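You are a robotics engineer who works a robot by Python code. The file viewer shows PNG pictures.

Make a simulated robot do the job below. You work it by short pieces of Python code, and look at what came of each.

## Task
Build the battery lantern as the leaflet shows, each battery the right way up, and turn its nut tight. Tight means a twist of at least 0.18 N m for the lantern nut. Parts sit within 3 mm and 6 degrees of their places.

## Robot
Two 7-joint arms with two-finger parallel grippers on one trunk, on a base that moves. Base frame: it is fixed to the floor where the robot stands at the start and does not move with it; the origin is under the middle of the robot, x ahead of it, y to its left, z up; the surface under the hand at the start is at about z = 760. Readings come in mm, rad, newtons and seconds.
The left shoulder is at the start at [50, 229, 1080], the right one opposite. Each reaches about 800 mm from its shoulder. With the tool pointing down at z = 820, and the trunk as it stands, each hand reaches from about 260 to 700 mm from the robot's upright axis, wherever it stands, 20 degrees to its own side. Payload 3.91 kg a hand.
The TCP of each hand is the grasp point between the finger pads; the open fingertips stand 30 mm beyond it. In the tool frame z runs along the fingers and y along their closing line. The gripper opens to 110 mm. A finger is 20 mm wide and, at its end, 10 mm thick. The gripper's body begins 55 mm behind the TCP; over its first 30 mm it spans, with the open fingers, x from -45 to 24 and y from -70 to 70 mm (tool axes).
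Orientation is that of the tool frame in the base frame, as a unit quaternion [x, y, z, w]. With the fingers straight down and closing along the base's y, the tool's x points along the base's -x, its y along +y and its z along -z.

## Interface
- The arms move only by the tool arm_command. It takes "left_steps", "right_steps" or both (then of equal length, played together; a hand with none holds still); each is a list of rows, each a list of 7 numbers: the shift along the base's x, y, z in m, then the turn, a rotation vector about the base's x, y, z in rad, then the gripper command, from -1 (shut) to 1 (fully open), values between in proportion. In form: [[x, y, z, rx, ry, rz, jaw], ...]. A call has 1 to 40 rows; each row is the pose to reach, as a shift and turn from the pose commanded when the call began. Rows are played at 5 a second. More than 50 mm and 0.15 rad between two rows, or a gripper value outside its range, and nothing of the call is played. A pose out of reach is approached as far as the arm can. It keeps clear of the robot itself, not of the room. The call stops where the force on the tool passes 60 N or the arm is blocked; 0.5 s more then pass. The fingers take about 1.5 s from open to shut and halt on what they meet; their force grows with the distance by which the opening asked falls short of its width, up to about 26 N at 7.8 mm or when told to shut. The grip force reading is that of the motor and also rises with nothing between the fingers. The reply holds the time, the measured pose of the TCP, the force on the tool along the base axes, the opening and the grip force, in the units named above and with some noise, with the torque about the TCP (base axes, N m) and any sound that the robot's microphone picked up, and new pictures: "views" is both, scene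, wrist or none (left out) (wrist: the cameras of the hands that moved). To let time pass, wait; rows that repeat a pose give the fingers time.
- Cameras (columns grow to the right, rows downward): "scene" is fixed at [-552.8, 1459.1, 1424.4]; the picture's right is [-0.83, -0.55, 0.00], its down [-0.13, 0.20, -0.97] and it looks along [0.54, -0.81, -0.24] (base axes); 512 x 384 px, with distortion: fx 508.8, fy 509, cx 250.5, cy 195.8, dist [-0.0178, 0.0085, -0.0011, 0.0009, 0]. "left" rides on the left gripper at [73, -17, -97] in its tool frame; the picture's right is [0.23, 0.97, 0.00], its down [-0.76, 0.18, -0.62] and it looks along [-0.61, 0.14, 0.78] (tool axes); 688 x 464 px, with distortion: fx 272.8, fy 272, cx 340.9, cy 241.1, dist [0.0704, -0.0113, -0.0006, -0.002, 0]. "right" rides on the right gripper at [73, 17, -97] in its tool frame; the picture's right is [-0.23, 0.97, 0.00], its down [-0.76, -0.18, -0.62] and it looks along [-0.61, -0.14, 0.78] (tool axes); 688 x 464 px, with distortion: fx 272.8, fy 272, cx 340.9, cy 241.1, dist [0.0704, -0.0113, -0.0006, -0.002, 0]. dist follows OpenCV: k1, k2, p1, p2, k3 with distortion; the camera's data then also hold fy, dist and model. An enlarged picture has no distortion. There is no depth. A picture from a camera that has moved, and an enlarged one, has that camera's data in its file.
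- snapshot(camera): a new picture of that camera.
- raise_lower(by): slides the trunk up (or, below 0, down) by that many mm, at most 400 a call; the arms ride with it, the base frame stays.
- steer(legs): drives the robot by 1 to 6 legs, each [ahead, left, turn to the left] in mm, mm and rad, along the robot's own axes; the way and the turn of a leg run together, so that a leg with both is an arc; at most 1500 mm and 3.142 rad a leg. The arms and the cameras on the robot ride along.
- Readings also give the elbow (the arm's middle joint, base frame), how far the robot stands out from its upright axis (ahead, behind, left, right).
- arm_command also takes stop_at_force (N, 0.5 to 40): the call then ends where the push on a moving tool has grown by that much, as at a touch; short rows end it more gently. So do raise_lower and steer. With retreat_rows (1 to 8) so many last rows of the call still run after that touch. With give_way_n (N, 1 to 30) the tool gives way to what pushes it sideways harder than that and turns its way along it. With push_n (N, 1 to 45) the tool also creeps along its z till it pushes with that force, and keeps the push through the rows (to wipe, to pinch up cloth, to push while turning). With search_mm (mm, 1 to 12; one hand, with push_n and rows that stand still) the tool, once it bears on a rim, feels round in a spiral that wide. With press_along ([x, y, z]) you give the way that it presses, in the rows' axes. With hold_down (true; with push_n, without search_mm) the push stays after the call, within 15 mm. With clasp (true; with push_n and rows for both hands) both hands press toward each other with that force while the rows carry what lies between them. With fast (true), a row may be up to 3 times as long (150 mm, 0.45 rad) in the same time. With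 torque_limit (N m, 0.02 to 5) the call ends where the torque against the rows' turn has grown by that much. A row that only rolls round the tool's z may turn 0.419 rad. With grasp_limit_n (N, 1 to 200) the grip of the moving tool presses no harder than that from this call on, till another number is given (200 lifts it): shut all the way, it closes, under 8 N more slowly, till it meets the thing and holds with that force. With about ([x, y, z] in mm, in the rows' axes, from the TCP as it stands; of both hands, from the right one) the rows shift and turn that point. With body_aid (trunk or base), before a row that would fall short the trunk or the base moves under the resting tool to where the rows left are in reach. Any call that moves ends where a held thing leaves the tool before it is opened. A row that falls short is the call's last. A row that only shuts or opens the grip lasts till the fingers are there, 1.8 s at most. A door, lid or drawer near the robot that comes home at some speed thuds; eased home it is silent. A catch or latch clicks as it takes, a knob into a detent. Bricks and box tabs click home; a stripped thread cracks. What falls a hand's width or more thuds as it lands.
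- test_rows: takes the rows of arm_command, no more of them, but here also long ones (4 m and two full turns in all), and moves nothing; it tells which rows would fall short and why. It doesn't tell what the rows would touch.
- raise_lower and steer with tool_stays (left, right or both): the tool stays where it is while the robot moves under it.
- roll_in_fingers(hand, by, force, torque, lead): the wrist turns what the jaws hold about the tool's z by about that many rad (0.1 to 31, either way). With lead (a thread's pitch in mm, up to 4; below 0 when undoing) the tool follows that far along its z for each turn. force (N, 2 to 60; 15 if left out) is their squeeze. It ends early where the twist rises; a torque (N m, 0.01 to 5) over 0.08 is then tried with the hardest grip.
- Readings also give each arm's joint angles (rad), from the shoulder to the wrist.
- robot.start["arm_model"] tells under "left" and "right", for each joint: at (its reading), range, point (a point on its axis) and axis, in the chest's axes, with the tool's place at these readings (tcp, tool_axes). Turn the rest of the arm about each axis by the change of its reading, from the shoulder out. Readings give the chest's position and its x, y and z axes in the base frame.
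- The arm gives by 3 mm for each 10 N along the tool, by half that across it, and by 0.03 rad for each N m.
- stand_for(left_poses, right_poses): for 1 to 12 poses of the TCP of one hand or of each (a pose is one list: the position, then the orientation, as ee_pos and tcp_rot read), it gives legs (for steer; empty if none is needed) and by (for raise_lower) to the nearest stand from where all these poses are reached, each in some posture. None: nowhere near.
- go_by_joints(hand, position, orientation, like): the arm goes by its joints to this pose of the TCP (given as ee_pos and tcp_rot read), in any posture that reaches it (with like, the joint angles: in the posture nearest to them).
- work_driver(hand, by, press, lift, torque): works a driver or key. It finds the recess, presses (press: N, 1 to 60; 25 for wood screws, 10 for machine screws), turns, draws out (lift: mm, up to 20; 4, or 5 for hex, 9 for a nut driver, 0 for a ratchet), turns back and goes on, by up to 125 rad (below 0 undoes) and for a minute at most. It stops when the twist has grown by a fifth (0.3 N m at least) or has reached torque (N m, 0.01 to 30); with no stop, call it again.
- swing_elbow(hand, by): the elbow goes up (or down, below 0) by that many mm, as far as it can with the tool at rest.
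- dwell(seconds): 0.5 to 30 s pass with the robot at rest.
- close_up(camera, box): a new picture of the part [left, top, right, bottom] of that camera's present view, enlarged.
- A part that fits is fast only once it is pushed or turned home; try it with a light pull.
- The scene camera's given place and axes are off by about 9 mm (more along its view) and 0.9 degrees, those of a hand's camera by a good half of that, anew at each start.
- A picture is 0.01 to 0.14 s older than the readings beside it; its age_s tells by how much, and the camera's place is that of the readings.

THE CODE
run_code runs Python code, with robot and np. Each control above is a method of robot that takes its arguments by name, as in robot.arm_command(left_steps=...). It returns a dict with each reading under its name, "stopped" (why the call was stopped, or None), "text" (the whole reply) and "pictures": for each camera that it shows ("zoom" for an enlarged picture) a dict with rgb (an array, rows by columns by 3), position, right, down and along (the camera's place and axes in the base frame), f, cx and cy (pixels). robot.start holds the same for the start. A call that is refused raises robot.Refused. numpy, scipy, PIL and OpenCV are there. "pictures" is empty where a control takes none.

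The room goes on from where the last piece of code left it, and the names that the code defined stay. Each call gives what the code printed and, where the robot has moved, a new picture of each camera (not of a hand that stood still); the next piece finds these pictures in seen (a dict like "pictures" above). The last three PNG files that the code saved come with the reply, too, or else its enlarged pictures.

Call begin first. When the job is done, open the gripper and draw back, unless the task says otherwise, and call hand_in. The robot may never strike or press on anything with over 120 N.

Request:
begin()

```text
The code runs in /workdir/runs/start0.
time_s: 0.0
left_ee_pos: [351.9, -1.4, 1053.9]
left_tcp_rot: [0.0, 1.0, 0.001, 0.0]
left_wrist_force: [-0.2, -0.2, 0.0]
left_ft_torque: [-0.02, 0.04, 0.0]
left_grip_width: 109.9
left_gripper_force: 0.0
left_joint angles: [1.749, 0.23, -1.223, 1.787, -1.306, 1.904, -1.511]
left_elbow: [351.1, 284.7, 1139.9]
right_ee_pos: [363.4, -406.1, 1035.1]
right_tcp_rot: [0.0, 1.0, 0.001, 0.0]
right_wrist_force: [0.0, -0.1, -0.4]
right_ft_torque: [0.0, -0.02, 0.01]
right_grip_width: 109.9
right_gripper_force: 0.1
right_joint angles: [-0.033, 2.138, 0.12, 1.894, 2.133, -1.464, 0.337]
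right_elbow: [78.3, -488.1, 1247.8]
trunk travel left (down, up): [-300.0, 203.0]
robot x, y, heading: [2.4, -0.5, 0.001]
stands out: [413.0, 295.0, 340.0, 560.0]
chest position: [0.1, -1.1, 1080.2]
chest axes: [[1.0, 0.0, 0.0], [0.0, 1.0, 0.0], [0.0, 0.0, 1.0]]
at 0 s; pictures: scene, right, left
```

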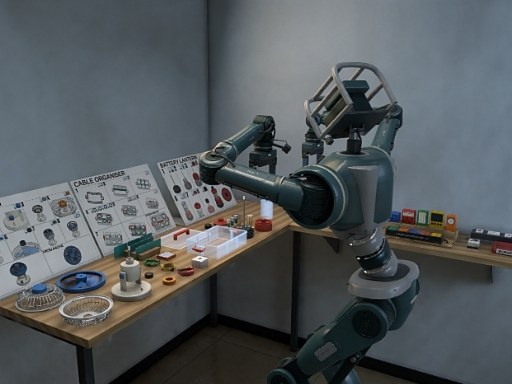

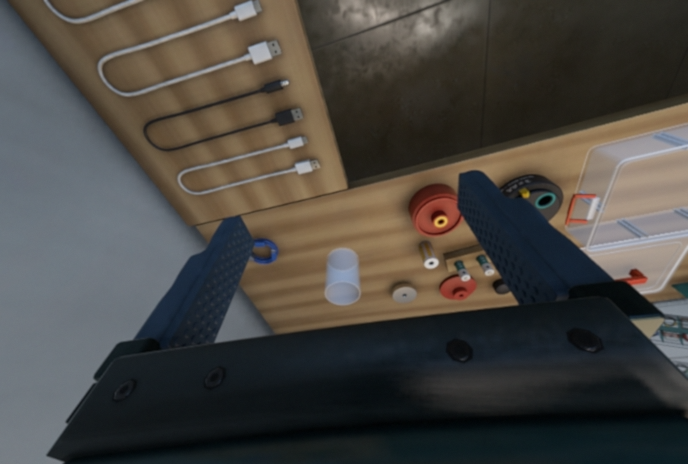

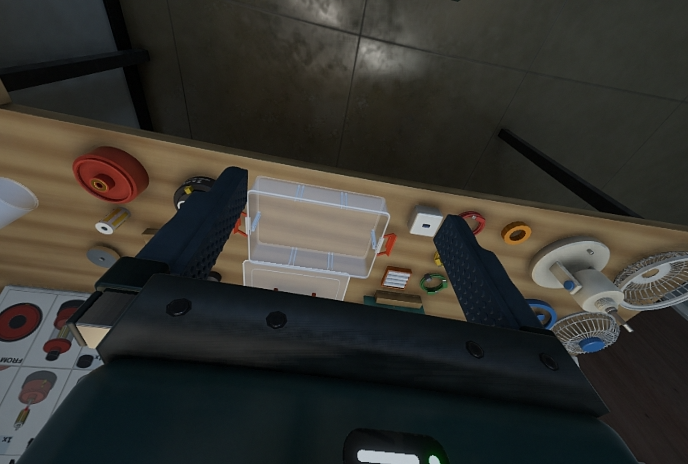

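```python
from PIL import Image
import cv2
print(robot.start.keys())
print(robot.start['arm_model'])
r=robot.close_up(camera='scene',box=[150,145,250,225])
Image.fromarray(r['pictures']['zoom']['rgb']).save('a.png')
r=robot.close_up(camera='scene',box=[190,180,300,262])
Image.fromarray(r['pictures']['zoom']['rgb']).save('b.png')
print({k:v for k,v in r['pictures']['zoom'].items() if k!='rgb'}, r['pictures']['zoom']['rgb'].shape)
for c in ['left','right']:
    print({k:v for k,v in robot.start['pictures'][c].items() if k!='rgb'})
```

```text
dict_keys(['stopped', 'text', 'time_s', 'left_ee_pos', 'left_tcp_rot', 'left_wrist_force', 'left_ft_torque', 'left_grip_width', 'left_gripper_force', 'left_joint angles', 'left_elbow', 'right_ee_pos', 'right_tcp_rot', 'right_wrist_force', 'right_ft_torque', 'right_grip_width', 'right_gripper_force', 'right_joint angles', 'right_elbow', 'trunk travel left (down, up)', 'robot x, y, heading', 'stands out', 'chest position', 'chest axes', 'pictures', 'arm_model'])
{'left': {'at': [1.74917, 0.23108, -1.22382, 1.78634, -1.30568, 1.90433, -1.51093], 'range': [[-1.15192, 2.96706], [-0.40143, 2.56563], [-2.56563, 2.56563], [0.03491, 2.51327], [-2.86234, 2.86234], [-2.00713, 2.00713], [-3.00197, 3.00197]], 'point': [[50.0, 164.6, 0.0], [50.0, 229.0, 0.0], [139.1, 250.3, 16.1], [350.0, 281.7, 61.0], [363.9, 191.7, 97.4], [352.3, -0.7, 164.1], [352.4, -0.7, 109.1]], 'axis': [[0.0, -1.0, 0.0], [-0.1775, 0.0, 0.9841], [-0.958, -0.229, -0.1727], [0.2435, -0.3309, -0.9117], [0.0569, 0.9432, -0.3272], [0.9982, -0.0599, 0.0008], [-0.0009, -0.0002, 1.0]], 'slides': [False, False, False, False, False, False, False], 'tcp': [352.5, -0.7, -25.9], 'tool_axes': [[-1.0, 0.0, -0.0009], [0.0, 1.0, 0.0002], [0.0009, 0.0002, -1.0]]}, 'right': {'at': [-0.03351, 2.13733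, 0.1199, 1.89333, 2.13314, -1.46468, 0.3365], 'range': [[-1.15192, 2.96706], [-0.40143, 2.56563], [-2.56563, 2.56563], [0.03491, 2.51327], [-2.86234, 2.86234], [-2.00713, 2.00713], [-3.00197, 3.00197]], 'point': [[50.0, -164.6, 0.0], [50.0, -229.0, 0.0], [51.7, -307.5, 49.9], [75.5, -489.3, 167.6], [172.2, -473.4, 168.1], [363.7, -406.4, 146.5], [363.7, -406.4, 91.5]], 'axis': [[0.0, -1.0, 0.0], [-0.9994, 0.0, 0.0335], [0.018, -0.8438, 0.5364], [-0.0916, 0.5328, 0.8413], [0.9386, 0.3284, -0.1058], [0.3302, -0.9439, 0.0001], [0.0002, 0.0, -1.0]], 'slides': [False, False, False, False, False, False, False], 'tcp': [363.7, -406.4, -43.5], 'tool_axes': [[-1.0, -0.0001, -0.0002], [-0.0001, 1.0, 0.0], [0.0002, 0.0, -1.0]]}}
{'position': array([-552.8, 1459.1, 1424.4]), 'right': array([-0.8337, -0.5522,  0.    ]), 'down': array([-0.1337,  0.2019, -0.9702]), 'along': array([ 0.5358, -0.8089, -0.2421]), 'f': 2365.3, 'cx': 281.6, 'cy': 74.5, 'age_s': 0.027} (384, 512, 3)
{'position': array([ 279. ,  -17.2, 1148.9]), 'right': array([-2.283e-01,  9.736e-01, -3.000e-04]), 'down': array([0.7609, 0.1786, 0.6239]), 'along': array([ 0.6075,  0.1421, -0.7815]), 'f': 272.8, 'cx': 340.9, 'cy': 241.1, 'fy': 272.0, 'dist': array([ 0.0704, -0.0113, -0.0006, -0.002 ,  0.    ]), 'model': 'radial', 'age_s': 0.025}
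{'position': array([ 292.8, -388.9, 1132.1]), 'right': array([2.272e-01, 9.739e-01, 9.000e-04]), 'down': array([ 0.762 , -0.1783,  0.6225]), 'along': array([ 0.6064, -0.1407, -0.7826]), 'f': 272.8, 'cx': 340.9, 'cy': 241.1, 'fy': 272.0, 'dist': array([ 0.0704, -0.0113, -0.0006, -0.002 ,  0.    ]), 'model': 'radial', 'age_s': 0.042}
at 0 s; pictures: a.png, b.png
```

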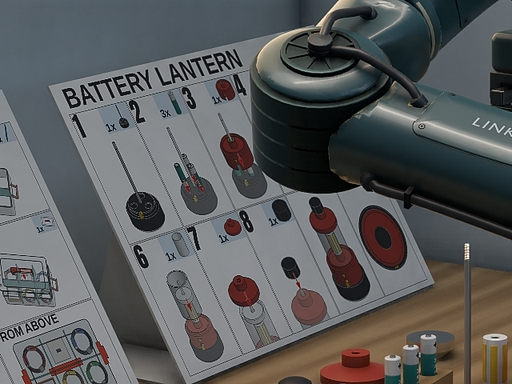

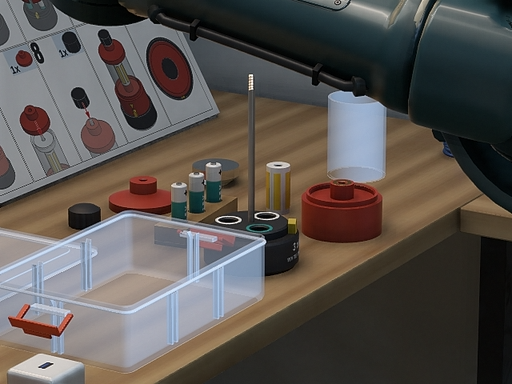

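```python
from scipy.spatial.transform import Rotation as Rot
np.set_printoptions(precision=3,suppress=True,linewidth=150)
def KD(p):
    K=np.array([[p['f'],0,p['cx']],[0,p.get('fy',p['f']),p['cy']],[0,0,1.]])
    return K,np.array(p.get('dist',np.zeros(5)),float)
def camR(p):
    M=np.array([p['right'],p['down'],p['along']]).T
    u,s,vt=np.linalg.svd(M); return u@vt
def ray(p,uv):
    K,D=KD(p)
    n=cv2.undistortPointsIter(np.array([[uv]],float),K,D,None,None,(3,100,1e-9))[0,0]
    d=camR(p)@np.array([n[0],n[1],1.]); return np.array(p['position'],float),d/np.linalg.norm(d)
def onz(p,uv,z):
    o,d=ray(p,uv); return o+d*(z-o[2])/d[2]
def proj(p,X):
    X=np.atleast_2d(np.array(X,float)); K,D=KD(p)
    Y=(X-np.array(p['position']))@camR(p)
    return cv2.projectPoints(Y,np.zeros(3),np.zeros(3),K,D)[0][:,0]
def tri(obs):
    A=np.zeros((3,3));b=np.zeros(3);rs=[]
    for p,uv in obs:
        o,d=ray(p,uv);M=np.eye(3)-np.outer(d,d);A+=M;b+=M@o;rs.append((o,M))
    X=np.linalg.solve(A,b); return X,[round(float(np.linalg.norm(M@(X-o))),2) for o,M in rs]
P0=robot.start['pictures']
for n,uv in dict(red=(436,210),base=(533,200),led=(430,260),refl=(403,293),cap=(458,288),nut=(502,287),globe=(342,265),blue=(264,251),batt=(465,268),corner=(350,188)).items():
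    print(n,onz(P0['right'],uv,770))
for n,uv in dict(red=(110,173),base=(198,195),led=(112,222),refl=(103,256),edge1=(10,106),edge2=(650,222),leaf=(4,286)).items():
    print(n,onz(P0['left'],uv,770))
```

```text
red [ 546.967 -296.945  770.   ]
base [ 562.502 -159.745  770.   ]
led [ 651.752 -308.933  770.   ]
refl [ 730.384 -363.724  770.   ]
cap [ 738.763 -259.175  770.   ]
nut [ 753.444 -179.107  770.   ]
globe [ 628.203 -464.733  770.   ]
blue [ 564.458 -588.801  770.   ]
batt [ 685.91  -248.441  770.   ]
corner [ 479.371 -418.366  770.   ]
red [ 527.527 -296.548  770.   ]
base [ 535.226 -182.537  770.   ]
led [ 619.575 -316.9    770.   ]
refl [ 703.026 -350.507  770.   ]
edge1 [ 461.675 -381.963  770.   ]
edge2 [423.403 522.355 770.   ]
leaf [ 823.984 -538.864  770.   ]
at 0 s; pictures: none, as the robot has not moved
```

```python
S={'last':robot.start,'jaw':{'left':1.0,'right':1.0}}
RD=Rot.from_quat([0,1,0,0])
def upd(r):
    if 'left_ee_pos' in r: S['last']=r
    return r
def pose(h):
    r=S['last']; return np.array(r[h+'_ee_pos'],float),Rot.from_quat(r[h+'_tcp_rot'])
def jawv(w): return float(np.clip(w/55.-1,-1,1))
def brief(r,h):
    p,R=np.array(r[h+'_ee_pos']),Rot.from_quat(r[h+'_tcp_rot'])
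    print(h,'pos',p,'rv(deg)',np.degrees((R*RD.inv()).as_rotvec()).round(1),'F',r[h+'_wrist_force'],'T',r[h+'_ft_torque'],'w',r[h+'_grip_width'],'g',r[h+'_gripper_force'],'stop:',r['stopped'],'t',r['time_s'])
def mkrows(d,rv,jaw,step=30,rstep=0.12,hold=0):
    n=int(max(1,np.ceil(np.linalg.norm(d)/step),np.ceil(np.linalg.norm(rv)/rstep)))
    rows=[list(np.array(d)*(i/n)/1000)+list(np.array(rv)*(i/n))+[jaw] for i in range(1,n+1)]
    return [[float(x) for x in r] for r in rows+[rows[-1]]*hold]
def rel(h,d=(0,0,0),rv=(0,0,0),jaw=None,step=30,rstep=0.12,hold=0,quiet=False,**kw):
    if jaw is not None: S['jaw'][h]=jaw
    rows=mkrows(d,rv,S['jaw'][h],step,rstep,hold)
    assert len(rows)<=40,len(rows)
    r=upd(robot.arm_command(**{h+'_steps':rows},**kw))
    if not quiet or r['stopped']: brief(r,h)
    return r
def goto(h,p=None,R=None,**kw):
    p0,R0=pose(h)
    d=np.zeros(3) if p is None else np.array(p,float)-p0
    rv=np.zeros(3) if R is None else (R*R0.inv()).as_rotvec()
    return rel(h,d,rv,**kw)
def test(h,p,R):
    p0,R0=pose(h)
    rows=mkrows(np.array(p,float)-p0,(R*R0.inv()).as_rotvec(),S['jaw'][h],40,0.14)
    r=robot.test_rows(**{h+'_steps':rows}); print(r['text']); return r
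def ori(yaw=0,pitch=0,roll=0):
    # pitch>0 : fingers point forward ; yaw about base z (deg)
    return Rot.from_euler('z',yaw,degrees=True)*Rot.from_euler('y',-pitch,degrees=True)*Rot.from_euler('x',roll,degrees=True)*RD
def save(p,name,scale=1,flip=False):
    im=p['rgb'] if isinstance(p,dict) else p
    if flip: im=im[::-1,::-1]
    im=Image.fromarray(np.ascontiguousarray(im))
    if scale!=1: im=im.resize((int(im.width*scale),int(im.height*scale)),Image.LANCZOS)
    im.save(name)
def snap(c): return robot.snapshot(camera=c)['pictures'][c]
def zoom(c,box,name=None,**kw):
    p=robot.close_up(camera=c,box=[int(b) for b in box])['pictures']['zoom']
    if name: save(p,name,**kw)
    return p
def zoomat(c,X,half=60,name=None,ref=None,**kw):
    ref=ref or snap(c); u,v=proj(ref,X)[0]; H,W=ref['rgb'].shape[:2]
    hv=half*H/W
    u=np.clip(u,half,W-half); v=np.clip(v,hv,H-hv)
    return zoom(c,[u-half,v-hv,u+half,v+hv],name,**kw)
test('right',[560,-340,1080],ori(0,35))
r=goto('right',[560,-340,1080],ori(0,35),views='both')
print(r['text'])
```

```text
every row is in reach
right pos [ 558.2 -337.1 1081.5] rv(deg) [ -0.2 -35.   -0.1] F [-0.3, -0.2, 0.0] T [0.01, -0.01, 0.0] w 109.9 g 0.1 stop: None t 2.1
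time_s: 2.1
left_ee_pos: [351.8, -1.4, 1054.0]
left_tcp_rot: [0.0, 1.0, 0.001, 0.001]
left_wrist_force: [-0.6, 0.4, -0.3]
left_ft_torque: [0.0, 0.0, 0.0]
left_grip_width: 109.9
left_gripper_force: 0.1
left_joint angles: [1.749, 0.23, -1.223, 1.787, -1.306, 1.904, -1.511]
left_elbow: [351.1, 284.7, 1139.9]
right_ee_pos: [558.2, -337.1, 1081.5]
right_tcp_rot: [0.001, 0.954, -0.002, 0.301]
right_wrist_force: [-0.3, -0.2, 0.0]
right_ft_torque: [0.01, -0.01, 0.0]
right_grip_width: 109.9
right_gripper_force: 0.1
right_joint angles: [-0.475, 2.361, 0.49, 1.656, 1.939, -0.864, 0.548]
right_elbow: [167.6, -442.5, 1274.5]
right joints allow a turn about the tool's z of: [2.618, -3.491]
trunk travel left (down, up): [-300.0, 203.0]
robot x, y, heading: [2.4, -0.5, 0.001]
stands out: [584.0, 295.0, 340.0, 514.0]
chest position: [0.1, -1.1, 1080.3]
chest axes: [[1.0, 0.0, 0.0001], [0.0, 1.0, 0.0], [-0.0001, 0.0, 1.0]]
at 2 s; pictures: scene, right
```

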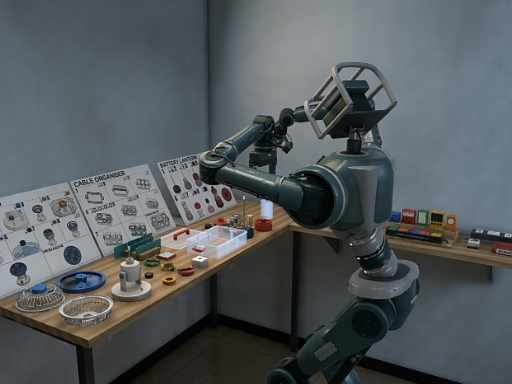

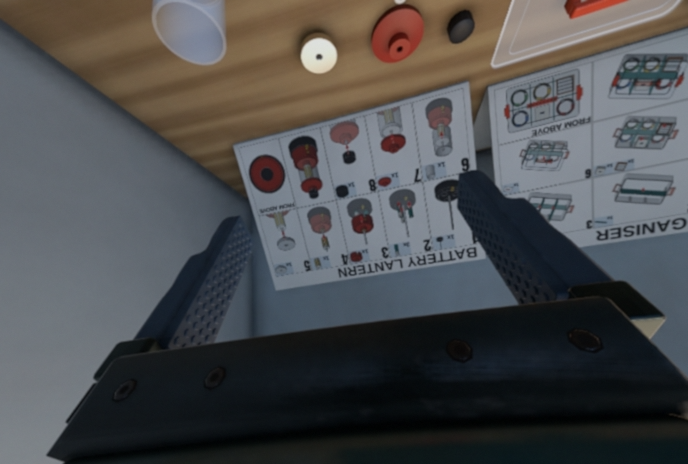

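```python
A1=seen['right']
zoom('right',[225,75,495,295],'a.png',flip=True,scale=1.5)
zoom('right',[375,170,485,260],'b.png',flip=True,scale=1.5)
zoom('right',[260,190,385,285],'c.png',flip=True,scale=1.5)
```

```text
at 2 s; pictures: a.png, b.png, c.png
```

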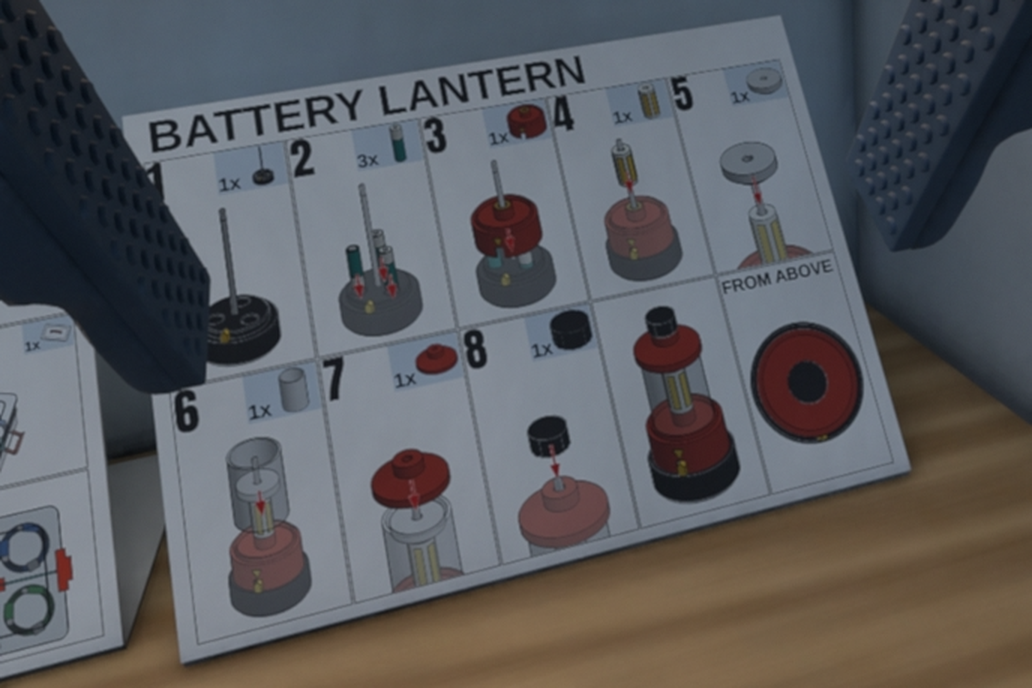

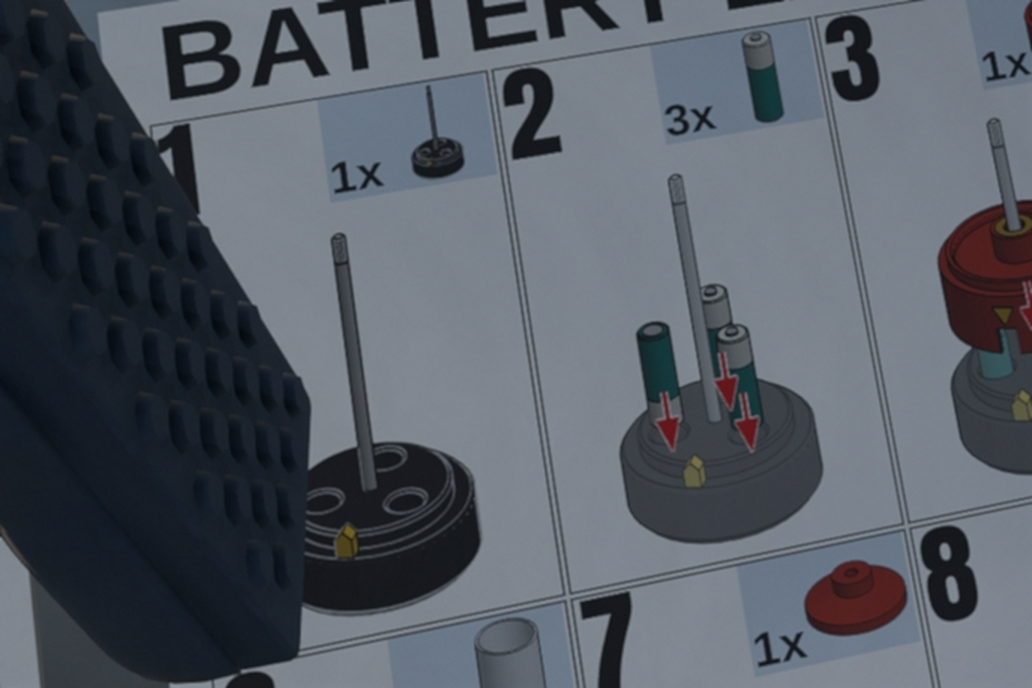

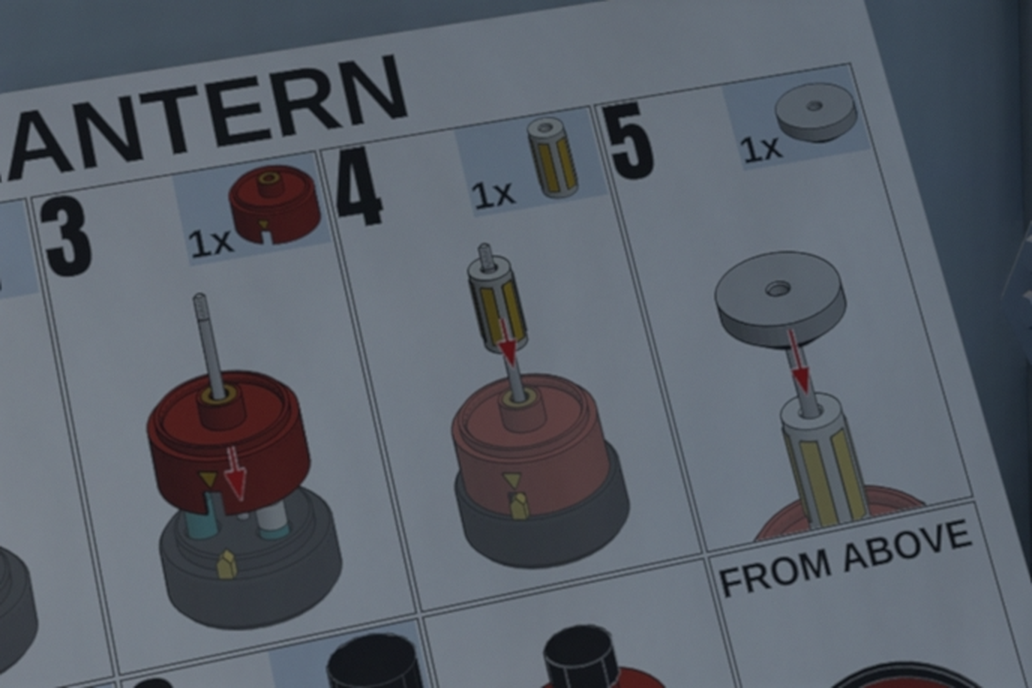

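```python
zoom('right',[360,85,475,185],'a.png',flip=True,scale=1.5)
zoom('right',[245,110,370,210],'b.png',flip=True,scale=1.5)
zoom('right',[375,182,435,232],'c.png',flip=True,scale=1.5)
```

```text
at 2 s; pictures: a.png, b.png, c.png
```

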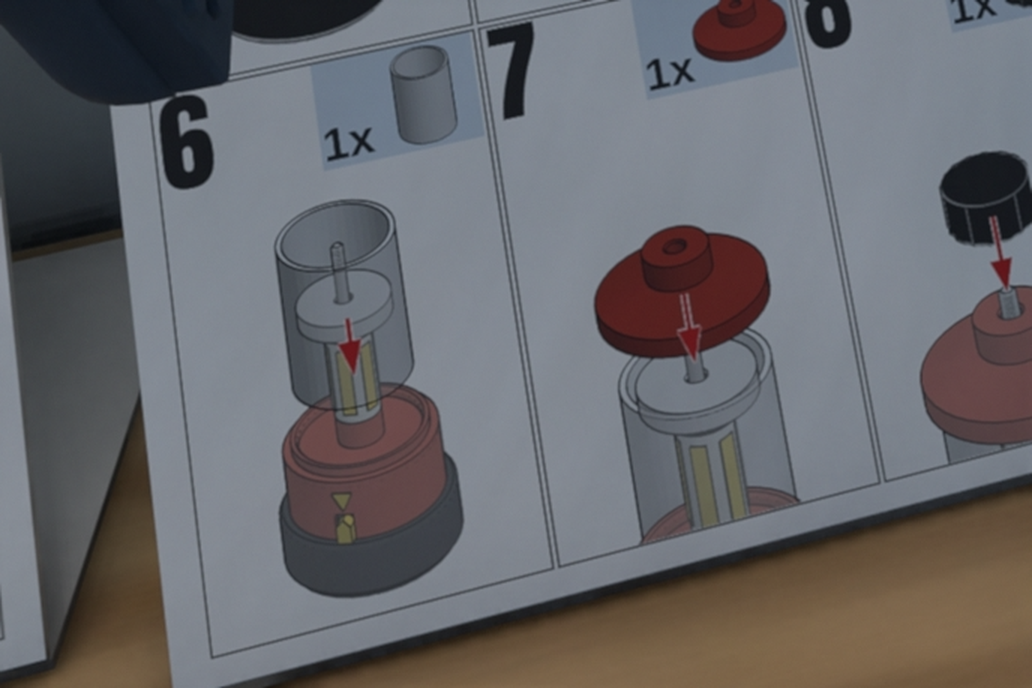

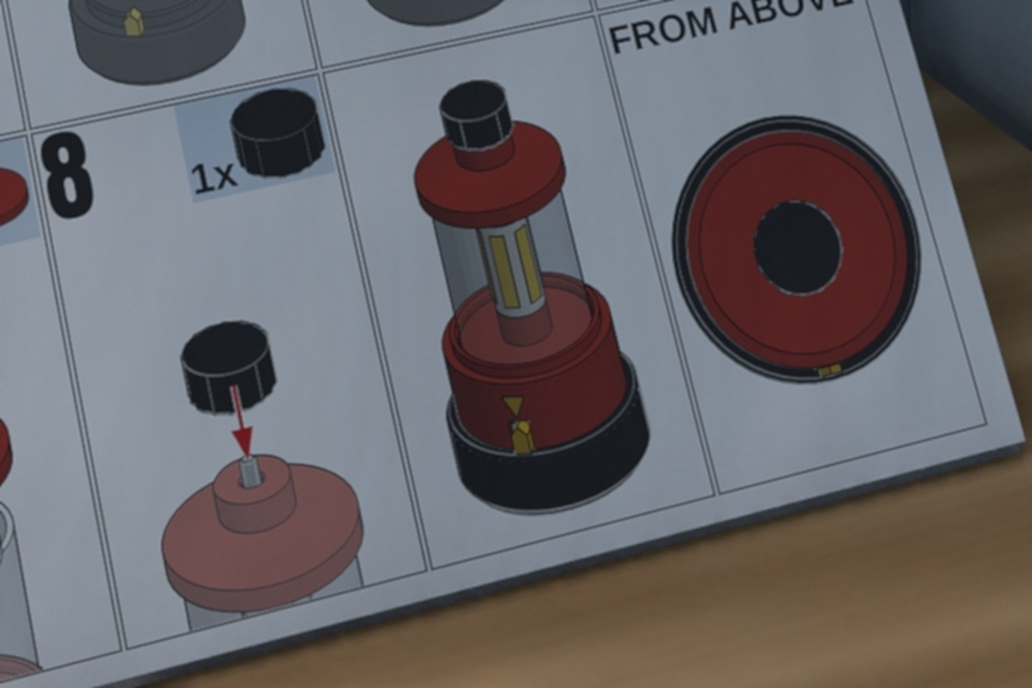

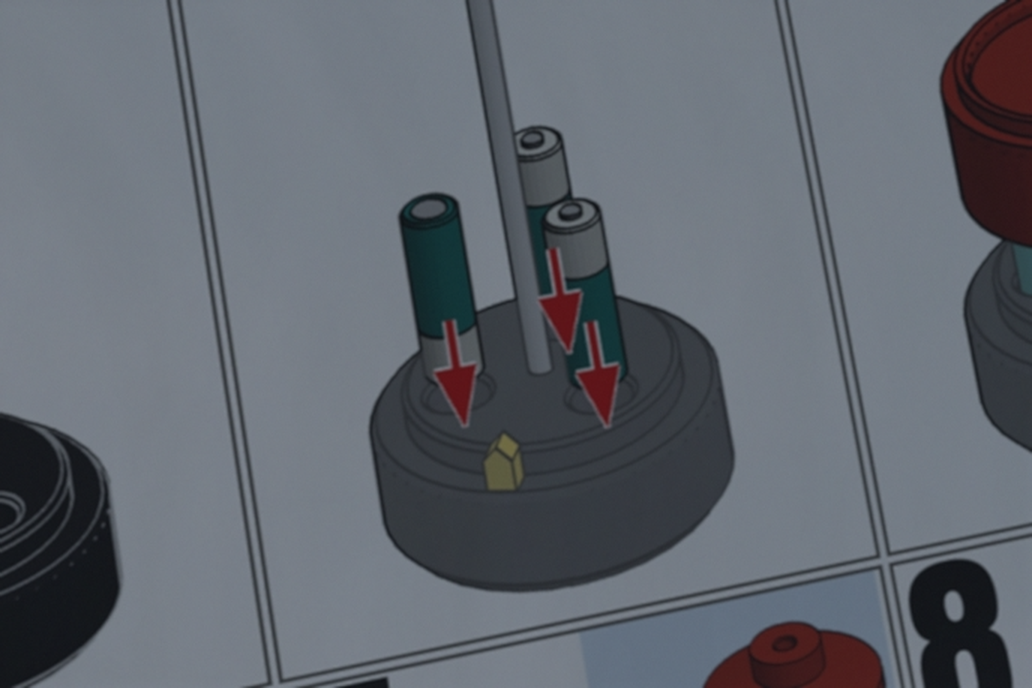

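```python
r=goto('right',[540,-260,1010],ori(0,-5),hold=1)
V1=snap('right'); save(V1,'a.png',scale=1.5,flip=False)
```

```text
right pos [ 541.5 -263.  1009.9] rv(deg) [0.5 4.9 0. ] F [-0.3, -0.7, -0.6] T [-0.02, 0.03, -0.01] w 109.9 g 0.1 stop: None t 4.0
at 4 s; pictures: scene, right, a.png
```

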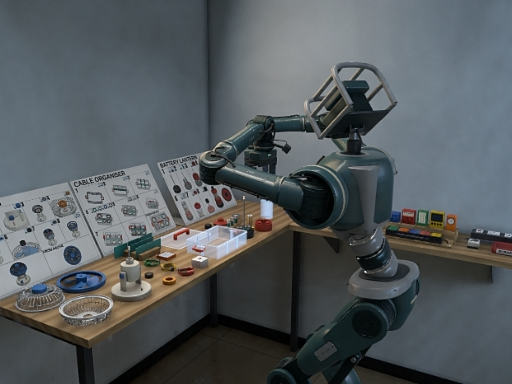

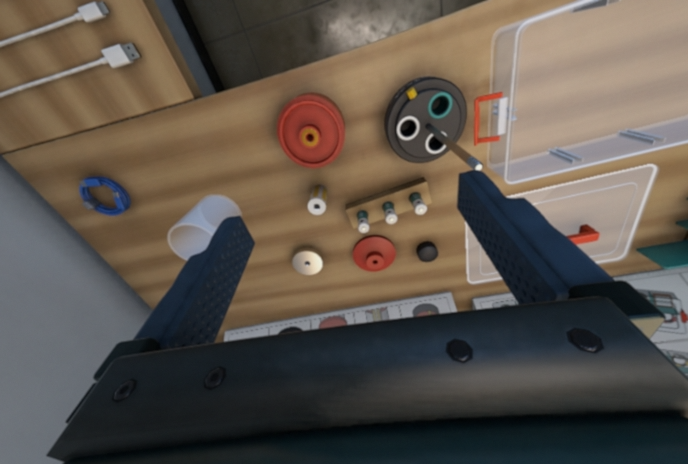

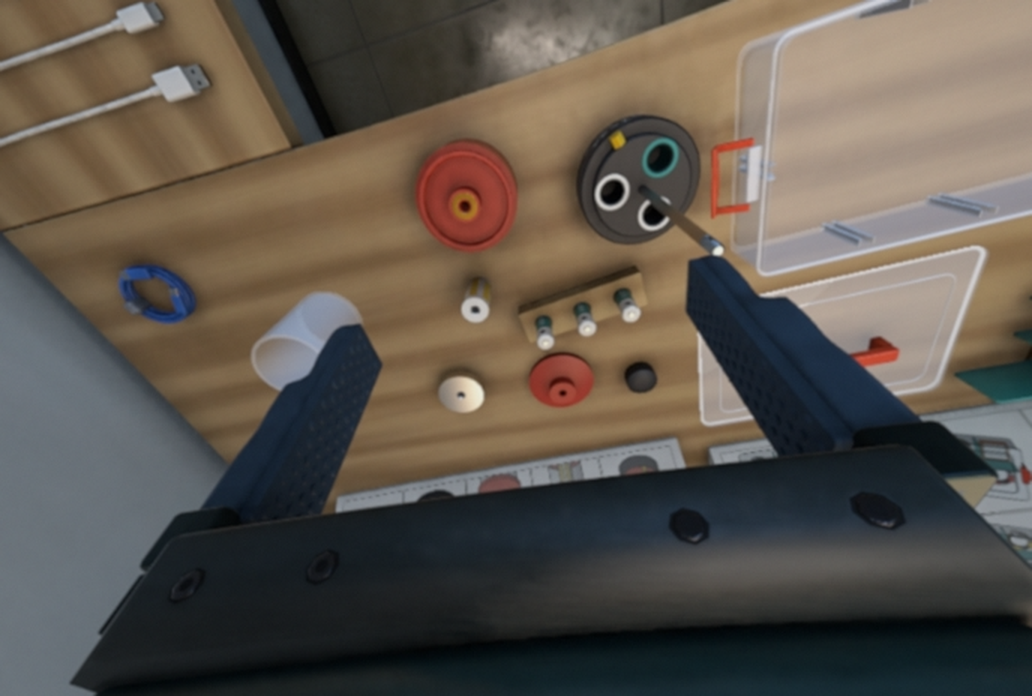

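```python
Z1a=zoom('right',[360,70,515,175],'a.png',scale=1.5)
Z1b=zoom('right',[285,170,445,280],'b.png',scale=1.5)
Z1c=zoom('right',[255,85,375,170],'c.png',scale=1.5)
print(Z1a['rgb'].shape,{k:v for k,v in Z1a.items() if k!='rgb'})
```

```text
(459, 688, 3) {'position': array([ 480.2, -248.7, 1112. ]), 'right': array([ 0.227,  0.974, -0.013]), 'down': array([ 0.813, -0.181,  0.553]), 'along': array([ 0.536, -0.136, -0.833]), 'f': 1217.6, 'cx': -77.0, 'cy': 746.5, 'age_s': 0.02}
at 4 s; pictures: a.png, b.png, c.png
```

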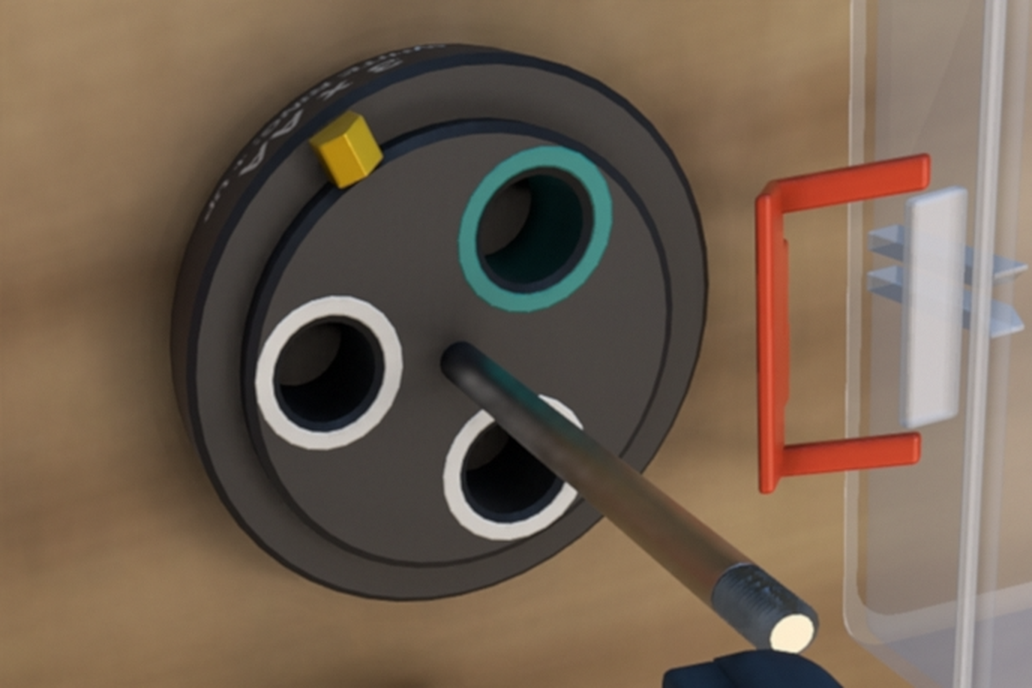

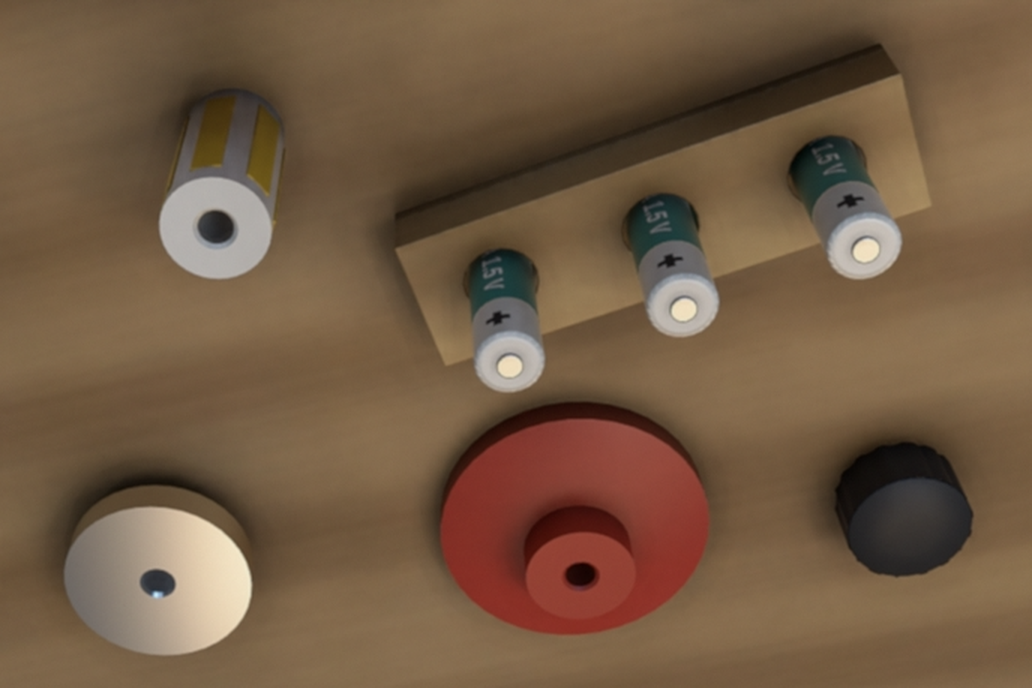

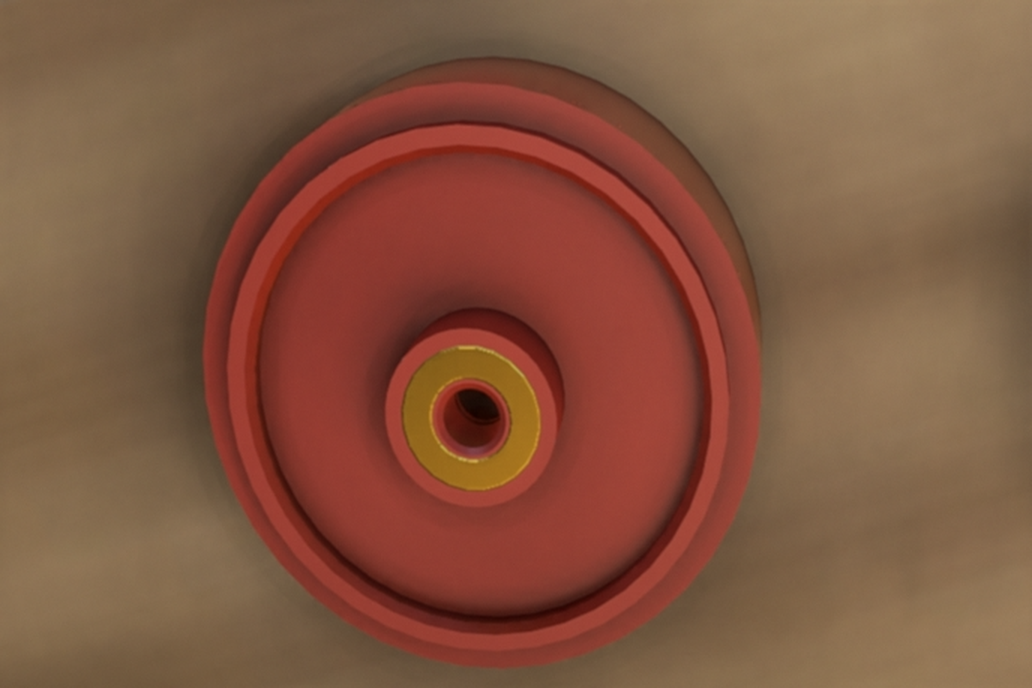

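```python
for n,uv in dict(wall1=(2,158),wall2=(150,305),corner=(195,98),edge=(480,3),side=(145,5)).items(): print(n,onz(V1,uv,760))
sc=zoom('scene',[190,180,300,262])
# rough triangulation with scene zoom
def z15(u,v): return (u/1.5,v/1.5)
print('rod tip',tri([(Z1a,z15(791,632)),(sc,(251,75))]))
print('teal',tri([(Z1a,z15(535,228)),(sc,(260,228))]))
print('w1',tri([(Z1a,z15(329,372)),(sc,(267,215))]))
print('w2',tri([(Z1a,z15(515,468)),(sc,(228,219))]))
print('b0',tri([(Z1b,z15(509,366)),(sc,(213,163))]))
print('b2',tri([(Z1b,z15(866,249)),(sc,(179,183))]))
print('led',tri([(Z1b,z15(215,226)),(sc,(278,165))]))
print('refl',tri([(Z1b,z15(157,583)),(sc,(214,165))]))
print('cap',tri([(Z1b,z15(581,574)),(sc,(143,179))]))
print('nut',tri([(Z1b,z15(908,525)),(sc,(84,208))]))
print('hous',tri([(Z1c,z15(471,418)),(sc,(342,182))]))
zoom('scene',[230,100,350,190],'a.png',scale=2)
zoom('scene',[250,250,440,384],'b.png',scale=1.5)
```

```text
wall1 [ 497.338 -683.157  760.   ]
wall2 [ 766.569 -669.479  760.   ]
corner [ 482.445 -422.253  760.   ]
edge [ 472.489 -116.642  760.   ]
side [ 403.884 -426.081  760.   ]
rod tip (array([ 560.541, -175.297,  930.049]), [0.83, 0.83])
teal (array([ 543.31 , -163.426,  798.271]), [0.93, 0.93])
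w1 (array([ 557.606, -196.382,  798.85 ]), [1.37, 1.37])
w2 (array([ 579.652, -167.804,  798.703]), [1.38, 1.38])
b0 (array([ 662.768, -264.215,  812.752]), [2.07, 2.07])
b2 (array([ 650.32 , -192.033,  813.803]), [1.23, 1.23])
led (array([ 623.333, -315.481,  804.852]), [2.91, 2.91])
refl (array([ 730.282, -363.72 ,  775.211]), [3.55, 3.55])
cap (array([ 740.835, -259.496,  785.412]), [2.06, 2.06])
nut (array([ 750.042, -180.08 ,  775.913]), [1.56, 1.56])
hous (array([ 542.659, -299.565,  806.126]), [2.75, 2.75])
at 4 s; pictures: a.png, b.png
```

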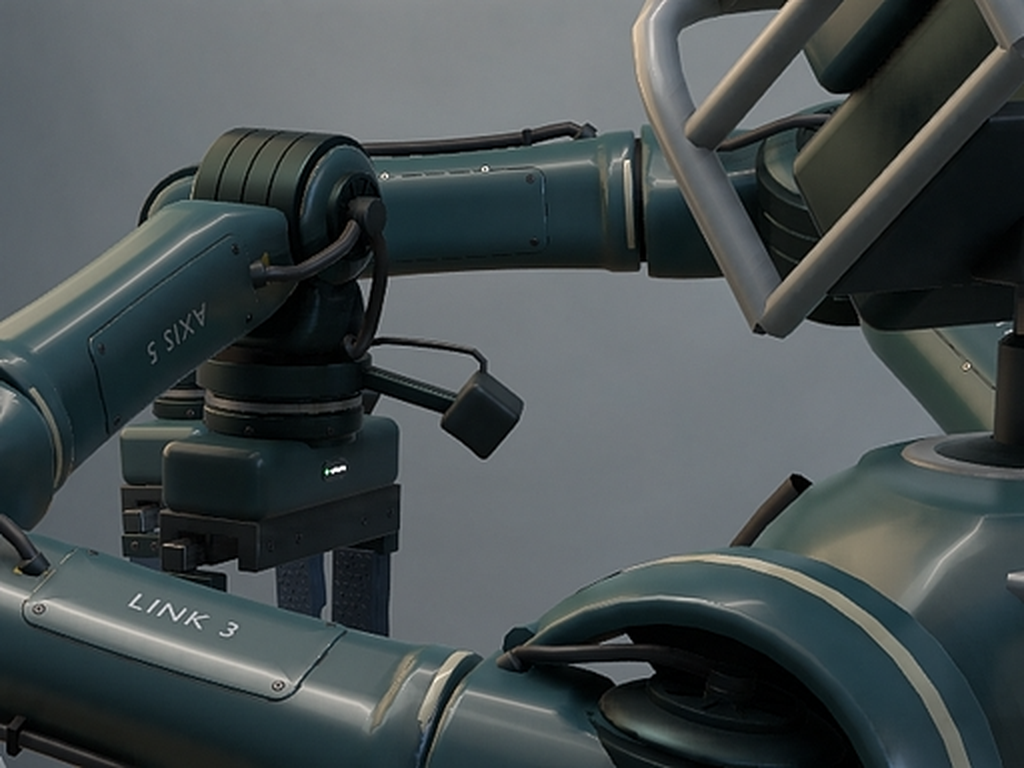

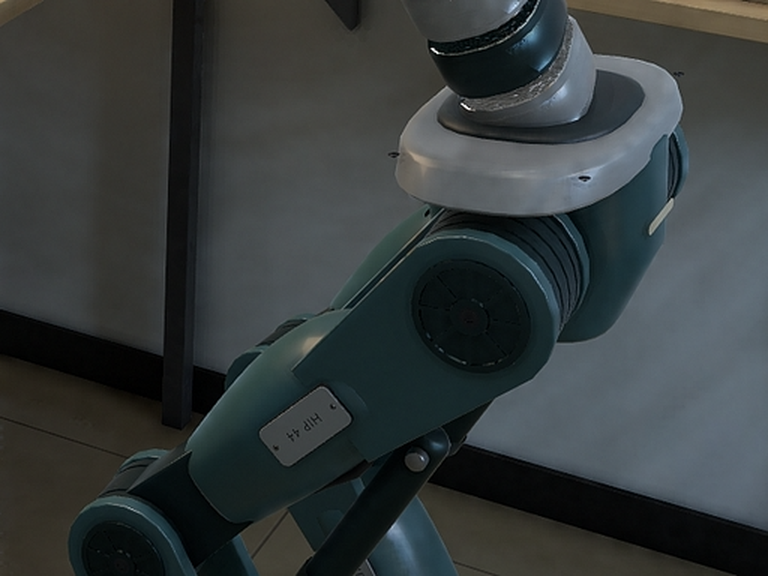

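```python
r=goto('right',[480,-260,1030],ori(0,0))
r=upd(robot.steer(legs=[[130,-40,0]])); print(r['text'])
```

```text
right pos [ 481.6 -262.2 1028. ] rv(deg) [-0.5 -0.2 -0.1] F [-0.3, 0.8, 0.0] T [0.01, 0.01, 0.01] w 109.9 g 0.1 stop: None t 5.0
time_s: 6.5
left_ee_pos: [482.5, -40.6, 1054.1]
left_tcp_rot: [0.001, 1.0, 0.001, 0.0]
left_wrist_force: [-0.1, 0.6, 0.1]
left_ft_torque: [-0.01, 0.01, -0.01]
left_grip_width: 109.9
left_gripper_force: 0.1
left_joint angles: [1.749, 0.23, -1.223, 1.787, -1.306, 1.904, -1.511]
left_elbow: [480.3, 241.9, 1140.4]
right_ee_pos: [610.2, -301.9, 1028.1]
right_tcp_rot: [0.001, 1.0, -0.003, 0.0]
right_wrist_force: [-0.7, -0.5, 0.2]
right_ft_torque: [0.02, 0.02, 0.01]
right_grip_width: 109.9
right_gripper_force: 0.1
right_joint angles: [-0.838, 2.382, 0.951, 1.604, 2.072, -1.503, 0.663]
right_elbow: [360.8, -467.7, 1231.7]
trunk travel left (down, up): [-300.0, 203.0]
robot x, y, heading: [132.0, -38.6, -0.002]
stands out: [529.0, 295.0, 340.0, 505.0]
chest position: [129.7, -39.3, 1080.6]
chest axes: [[1.0, -0.0014, -0.0003], [0.0014, 1.0, 0.0001], [0.0003, -0.0001, 1.0]]
at 7 s; pictures: scene, right, left
```

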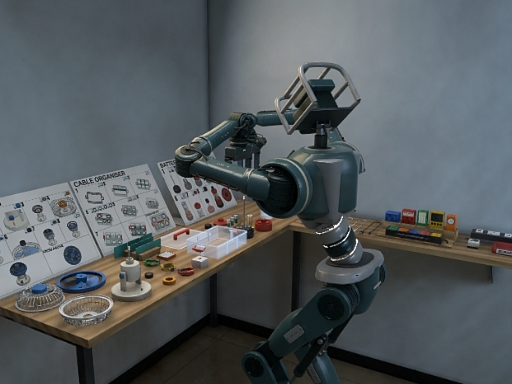

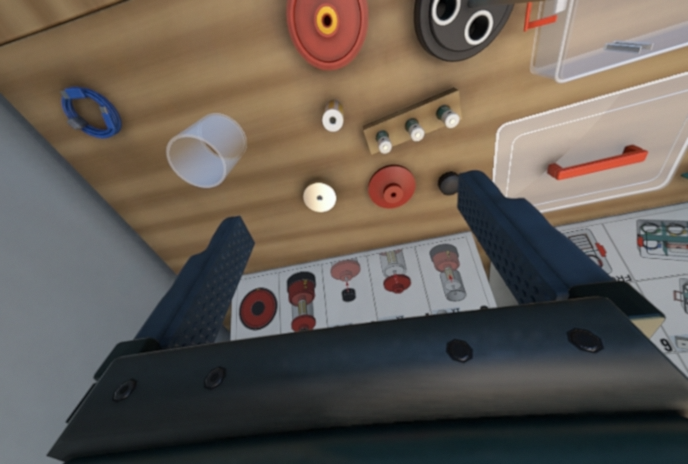

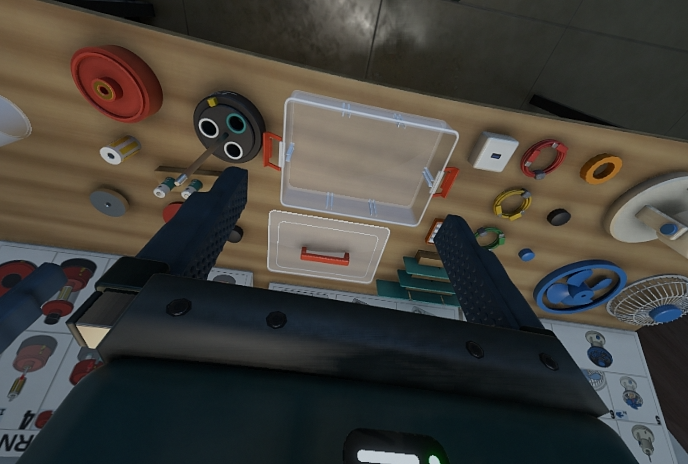

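```python
r=goto('left',[480,110,1054],ori(0,0),hold=2)
r=goto('right',[560,-260,1010],ori(0,-5),hold=2)
for i in range(4):
    r=upd(robot.dwell(seconds=0.5)); print(r['right_ee_pos'],r['right_tcp_rot'],r['robot x, y, heading'],r['chest position'],r['right_joint angles'])
for i in range(4):
    r=robot.snapshot(camera='right'); p=r['pictures']['right']; print(p['position'],[round(x,4) for x in p['right']],[round(x,4) for x in p['along']])
print(r.keys())
```

```text
left pos [ 478.8  108.  1054.2] rv(deg) [ 0.1  0.  -0.1] F [0.3, -0.2, -0.1] T [0.0, -0.01, 0.03] w 109.9 g 0.1 stop: None t 8.3
right pos [ 556.9 -260.1 1011.2] rv(deg) [ 0.   4.9 -0.1] F [0.7, 0.5, 0.0] T [0.02, -0.02, 0.01] w 109.9 g 0.0 stop: None t 9.4
[557.1, -260.0, 1010.9] [0.001, 0.999, 0.0, -0.043] [135.4, -35.7, -0.0] [130.0, -40.2, 1081.0] [-0.813, 2.395, 0.951, 1.792, 2.145, -1.477, 0.826]
[557.1, -260.0, 1010.8] [0.001, 0.999, 0.0, -0.043] [135.4, -35.7, -0.0] [130.0, -40.2, 1081.0] [-0.813, 2.395, 0.951, 1.792, 2.145, -1.477, 0.826]
[557.1, -260.0, 1010.9] [0.001, 0.999, 0.0, -0.043] [135.4, -35.7, -0.0] [130.0, -40.2, 1081.0] [-0.813, 2.395, 0.951, 1.792, 2.145, -1.477, 0.826]
[557.1, -260.0, 1010.9] [0.001, 0.999, 0.0, -0.043] [135.4, -35.7, -0.0] [130.0, -40.2, 1081.0] [-0.813, 2.395, 0.951, 1.792, 2.145, -1.477, 0.826]
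[ 494.6 -243.4 1113.8] [np.float64(0.2275), np.float64(0.9736), np.float64(-0.0186)] [np.float64(0.5366), np.float64(-0.1413), np.float64(-0.832)]
[ 494.6 -243.4 1113.8] [np.float64(0.2275), np.float64(0.9736), np.float64(-0.0186)] [np.float64(0.5366), np.float64(-0.1413), np.float64(-0.832)]
[ 494.6 -243.4 1113.8] [np.float64(0.2275), np.float64(0.9736), np.float64(-0.0186)] [np.float64(0.5366), np.float64(-0.1413), np.float64(-0.832)]
[ 494.6 -243.4 1113.8] [np.float64(0.2275), np.float64(0.9736), np.float64(-0.0186)] [np.float64(0.5366), np.float64(-0.1413), np.float64(-0.832)]
dict_keys(['stopped', 'text', 'taken', 'pictures'])
at 11 s; pictures: scene, right, left
```

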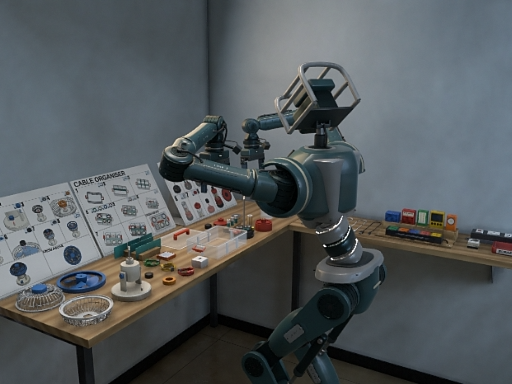

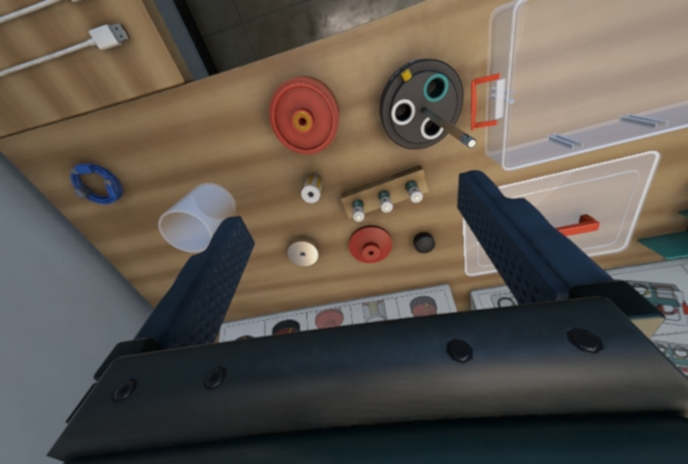

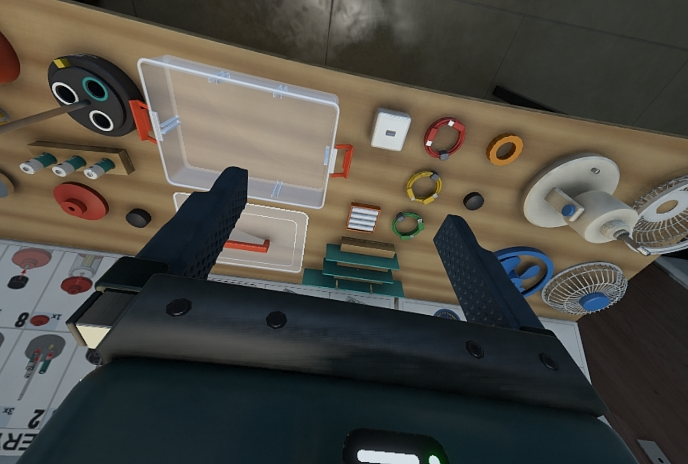

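```python
OBJ=dict(base=([560,-181,797],62),hous=([543,-299,803],52),batt=([656,-228,805],58),led=([623,-315,795],30),refl=([728,-362,772],35),cap=([738,-258,775],45),nut=([750,-180,772],25),globe=([618,-455,805],62),tip=([560,-180,925],16))
VIEWS=[]
def grab(c,names=None,objs=None):
    objs=objs or OBJ
    upd(robot.dwell(seconds=0.5))
    full=snap(c); out={'cam':c,'full':full,'pose':pose(c),'z':{}}
    for n,(X,rad) in objs.items():
        if names and n not in names: continue
        X=np.array(X,float); Y=(X-full['position'])@camR(full)
        if Y[2]<40 or abs(Y[0]/Y[2])>1.3 or abs(Y[1]/Y[2])>0.9: continue
        u,v=proj(full,X)[0]
        if not(10<u<678 and 8<v<310): continue
        hv=max(38,rad*273/Y[2]*1.1); hu=hv*688/464
        if hv>230: continue
        u=np.clip(u,hu,688-hu); v=np.clip(v,hv,464-hv)
        out['z'][n]=zoom(c,[u-hu,v-hv,u+hu,v+hv])
    VIEWS.append(out); print(len(VIEWS)-1,c,list(out['z'])); return out
def mosaic(ims,name,cols=3,scale=0.66):
    ims=[(i['rgb'] if isinstance(i,dict) else i) for i in ims]
    W,H=int(688*scale),int(464*scale); rows=(len(ims)+cols-1)//cols
    M=Image.new('RGB',(W*cols,H*rows))
    for k,i in enumerate(ims):
        im=Image.fromarray(np.ascontiguousarray(i)); s=min(W/im.width,H/im.height)
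        M.paste(im.resize((int(im.width*s),int(im.height*s)),Image.LANCZOS),((k%cols)*W,(k//cols)*H))
    M.save(name)
grab('right')
for p,R in [([470,-250,990],ori(0,15)),([560,-340,990],ori(50,0)),([640,-330,990],ori(100,0)),([660,-230,1010],ori(0,-25)),([560,-200,1010],ori(-45,0))]:
    t=test('right',p,R)
    if 'every row' not in t['text']: continue
    goto('right',p,R,hold=1); print(S['last']['right_elbow'],S['last']['stands out'])
    grab('right')
mosaic([v['full'] for v in VIEWS],'a.png')
```

```text
0 right ['base', 'hous', 'batt', 'led', 'refl', 'cap', 'nut', 'globe', 'tip']
every row is in reach
right pos [ 470.3 -248.2  989.1] rv(deg) [  0.1 -15.3   0.2] F [0.0, -0.7, 0.8] T [-0.01, -0.01, -0.02] w 109.9 g 0.1 stop: None t 13.2
[295.1, -515.2, 1230.8] [394.0, 295.0, 492.0, 543.0]
1 right ['base', 'hous', 'batt', 'led', 'refl', 'cap', 'nut', 'globe', 'tip']
every row is in reach
right pos [ 562.2 -338.3  991. ] rv(deg) [-0.4  0.1 50.1] F [0.1, 0.1, 0.7] T [0.0, 0.0, -0.01] w 109.9 g 0.1 stop: None t 15.7
[323.5, -516.5, 1203.6] [494.0, 295.0, 492.0, 549.0]
2 right ['base', 'hous', 'batt', 'led', 'refl', 'cap', 'nut', 'globe', 'tip']
every row is in reach
right pos [ 639.5 -332.7  987.9] rv(deg) [  0.3   0.5 100. ] F [0.7, 0.5, 0.1] T [0.01, 0.03, 0.0] w 109.9 g 0.0 stop: None t 18.4
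[378.5, -478.8, 1193.4] [582.0, 295.0, 492.0, 510.0]
3 right ['base', 'hous', 'batt', 'led', 'refl', 'cap', 'nut']
right hand would fall short: row 7, 8, 9, 10, 11, 12, 13 (row 7: joint 1, 2 at its end (1 is at the shoulder); short by 9.0 mm and 0.14 rad; another posture of the arm reaches the last pose; with body_aid the robot looks for a place from which the rows are in reach)
every row is in reach
right pos [ 562.2 -201.4 1009.9] rv(deg) [ -0.4  -0.1 -44.9] F [-0.2, -0.6, 0.6] T [0.04, 0.0, 0.01] w 109.9 g 0.1 stop: None t 23.9
[376.9, -429.9, 1257.6] [488.0, 295.0, 492.0, 463.0]
4 right ['base', 'hous', 'batt', 'led', 'refl', 'cap', 'nut', 'globe', 'tip']
at 24 s; pictures: scene, right, a.png
```

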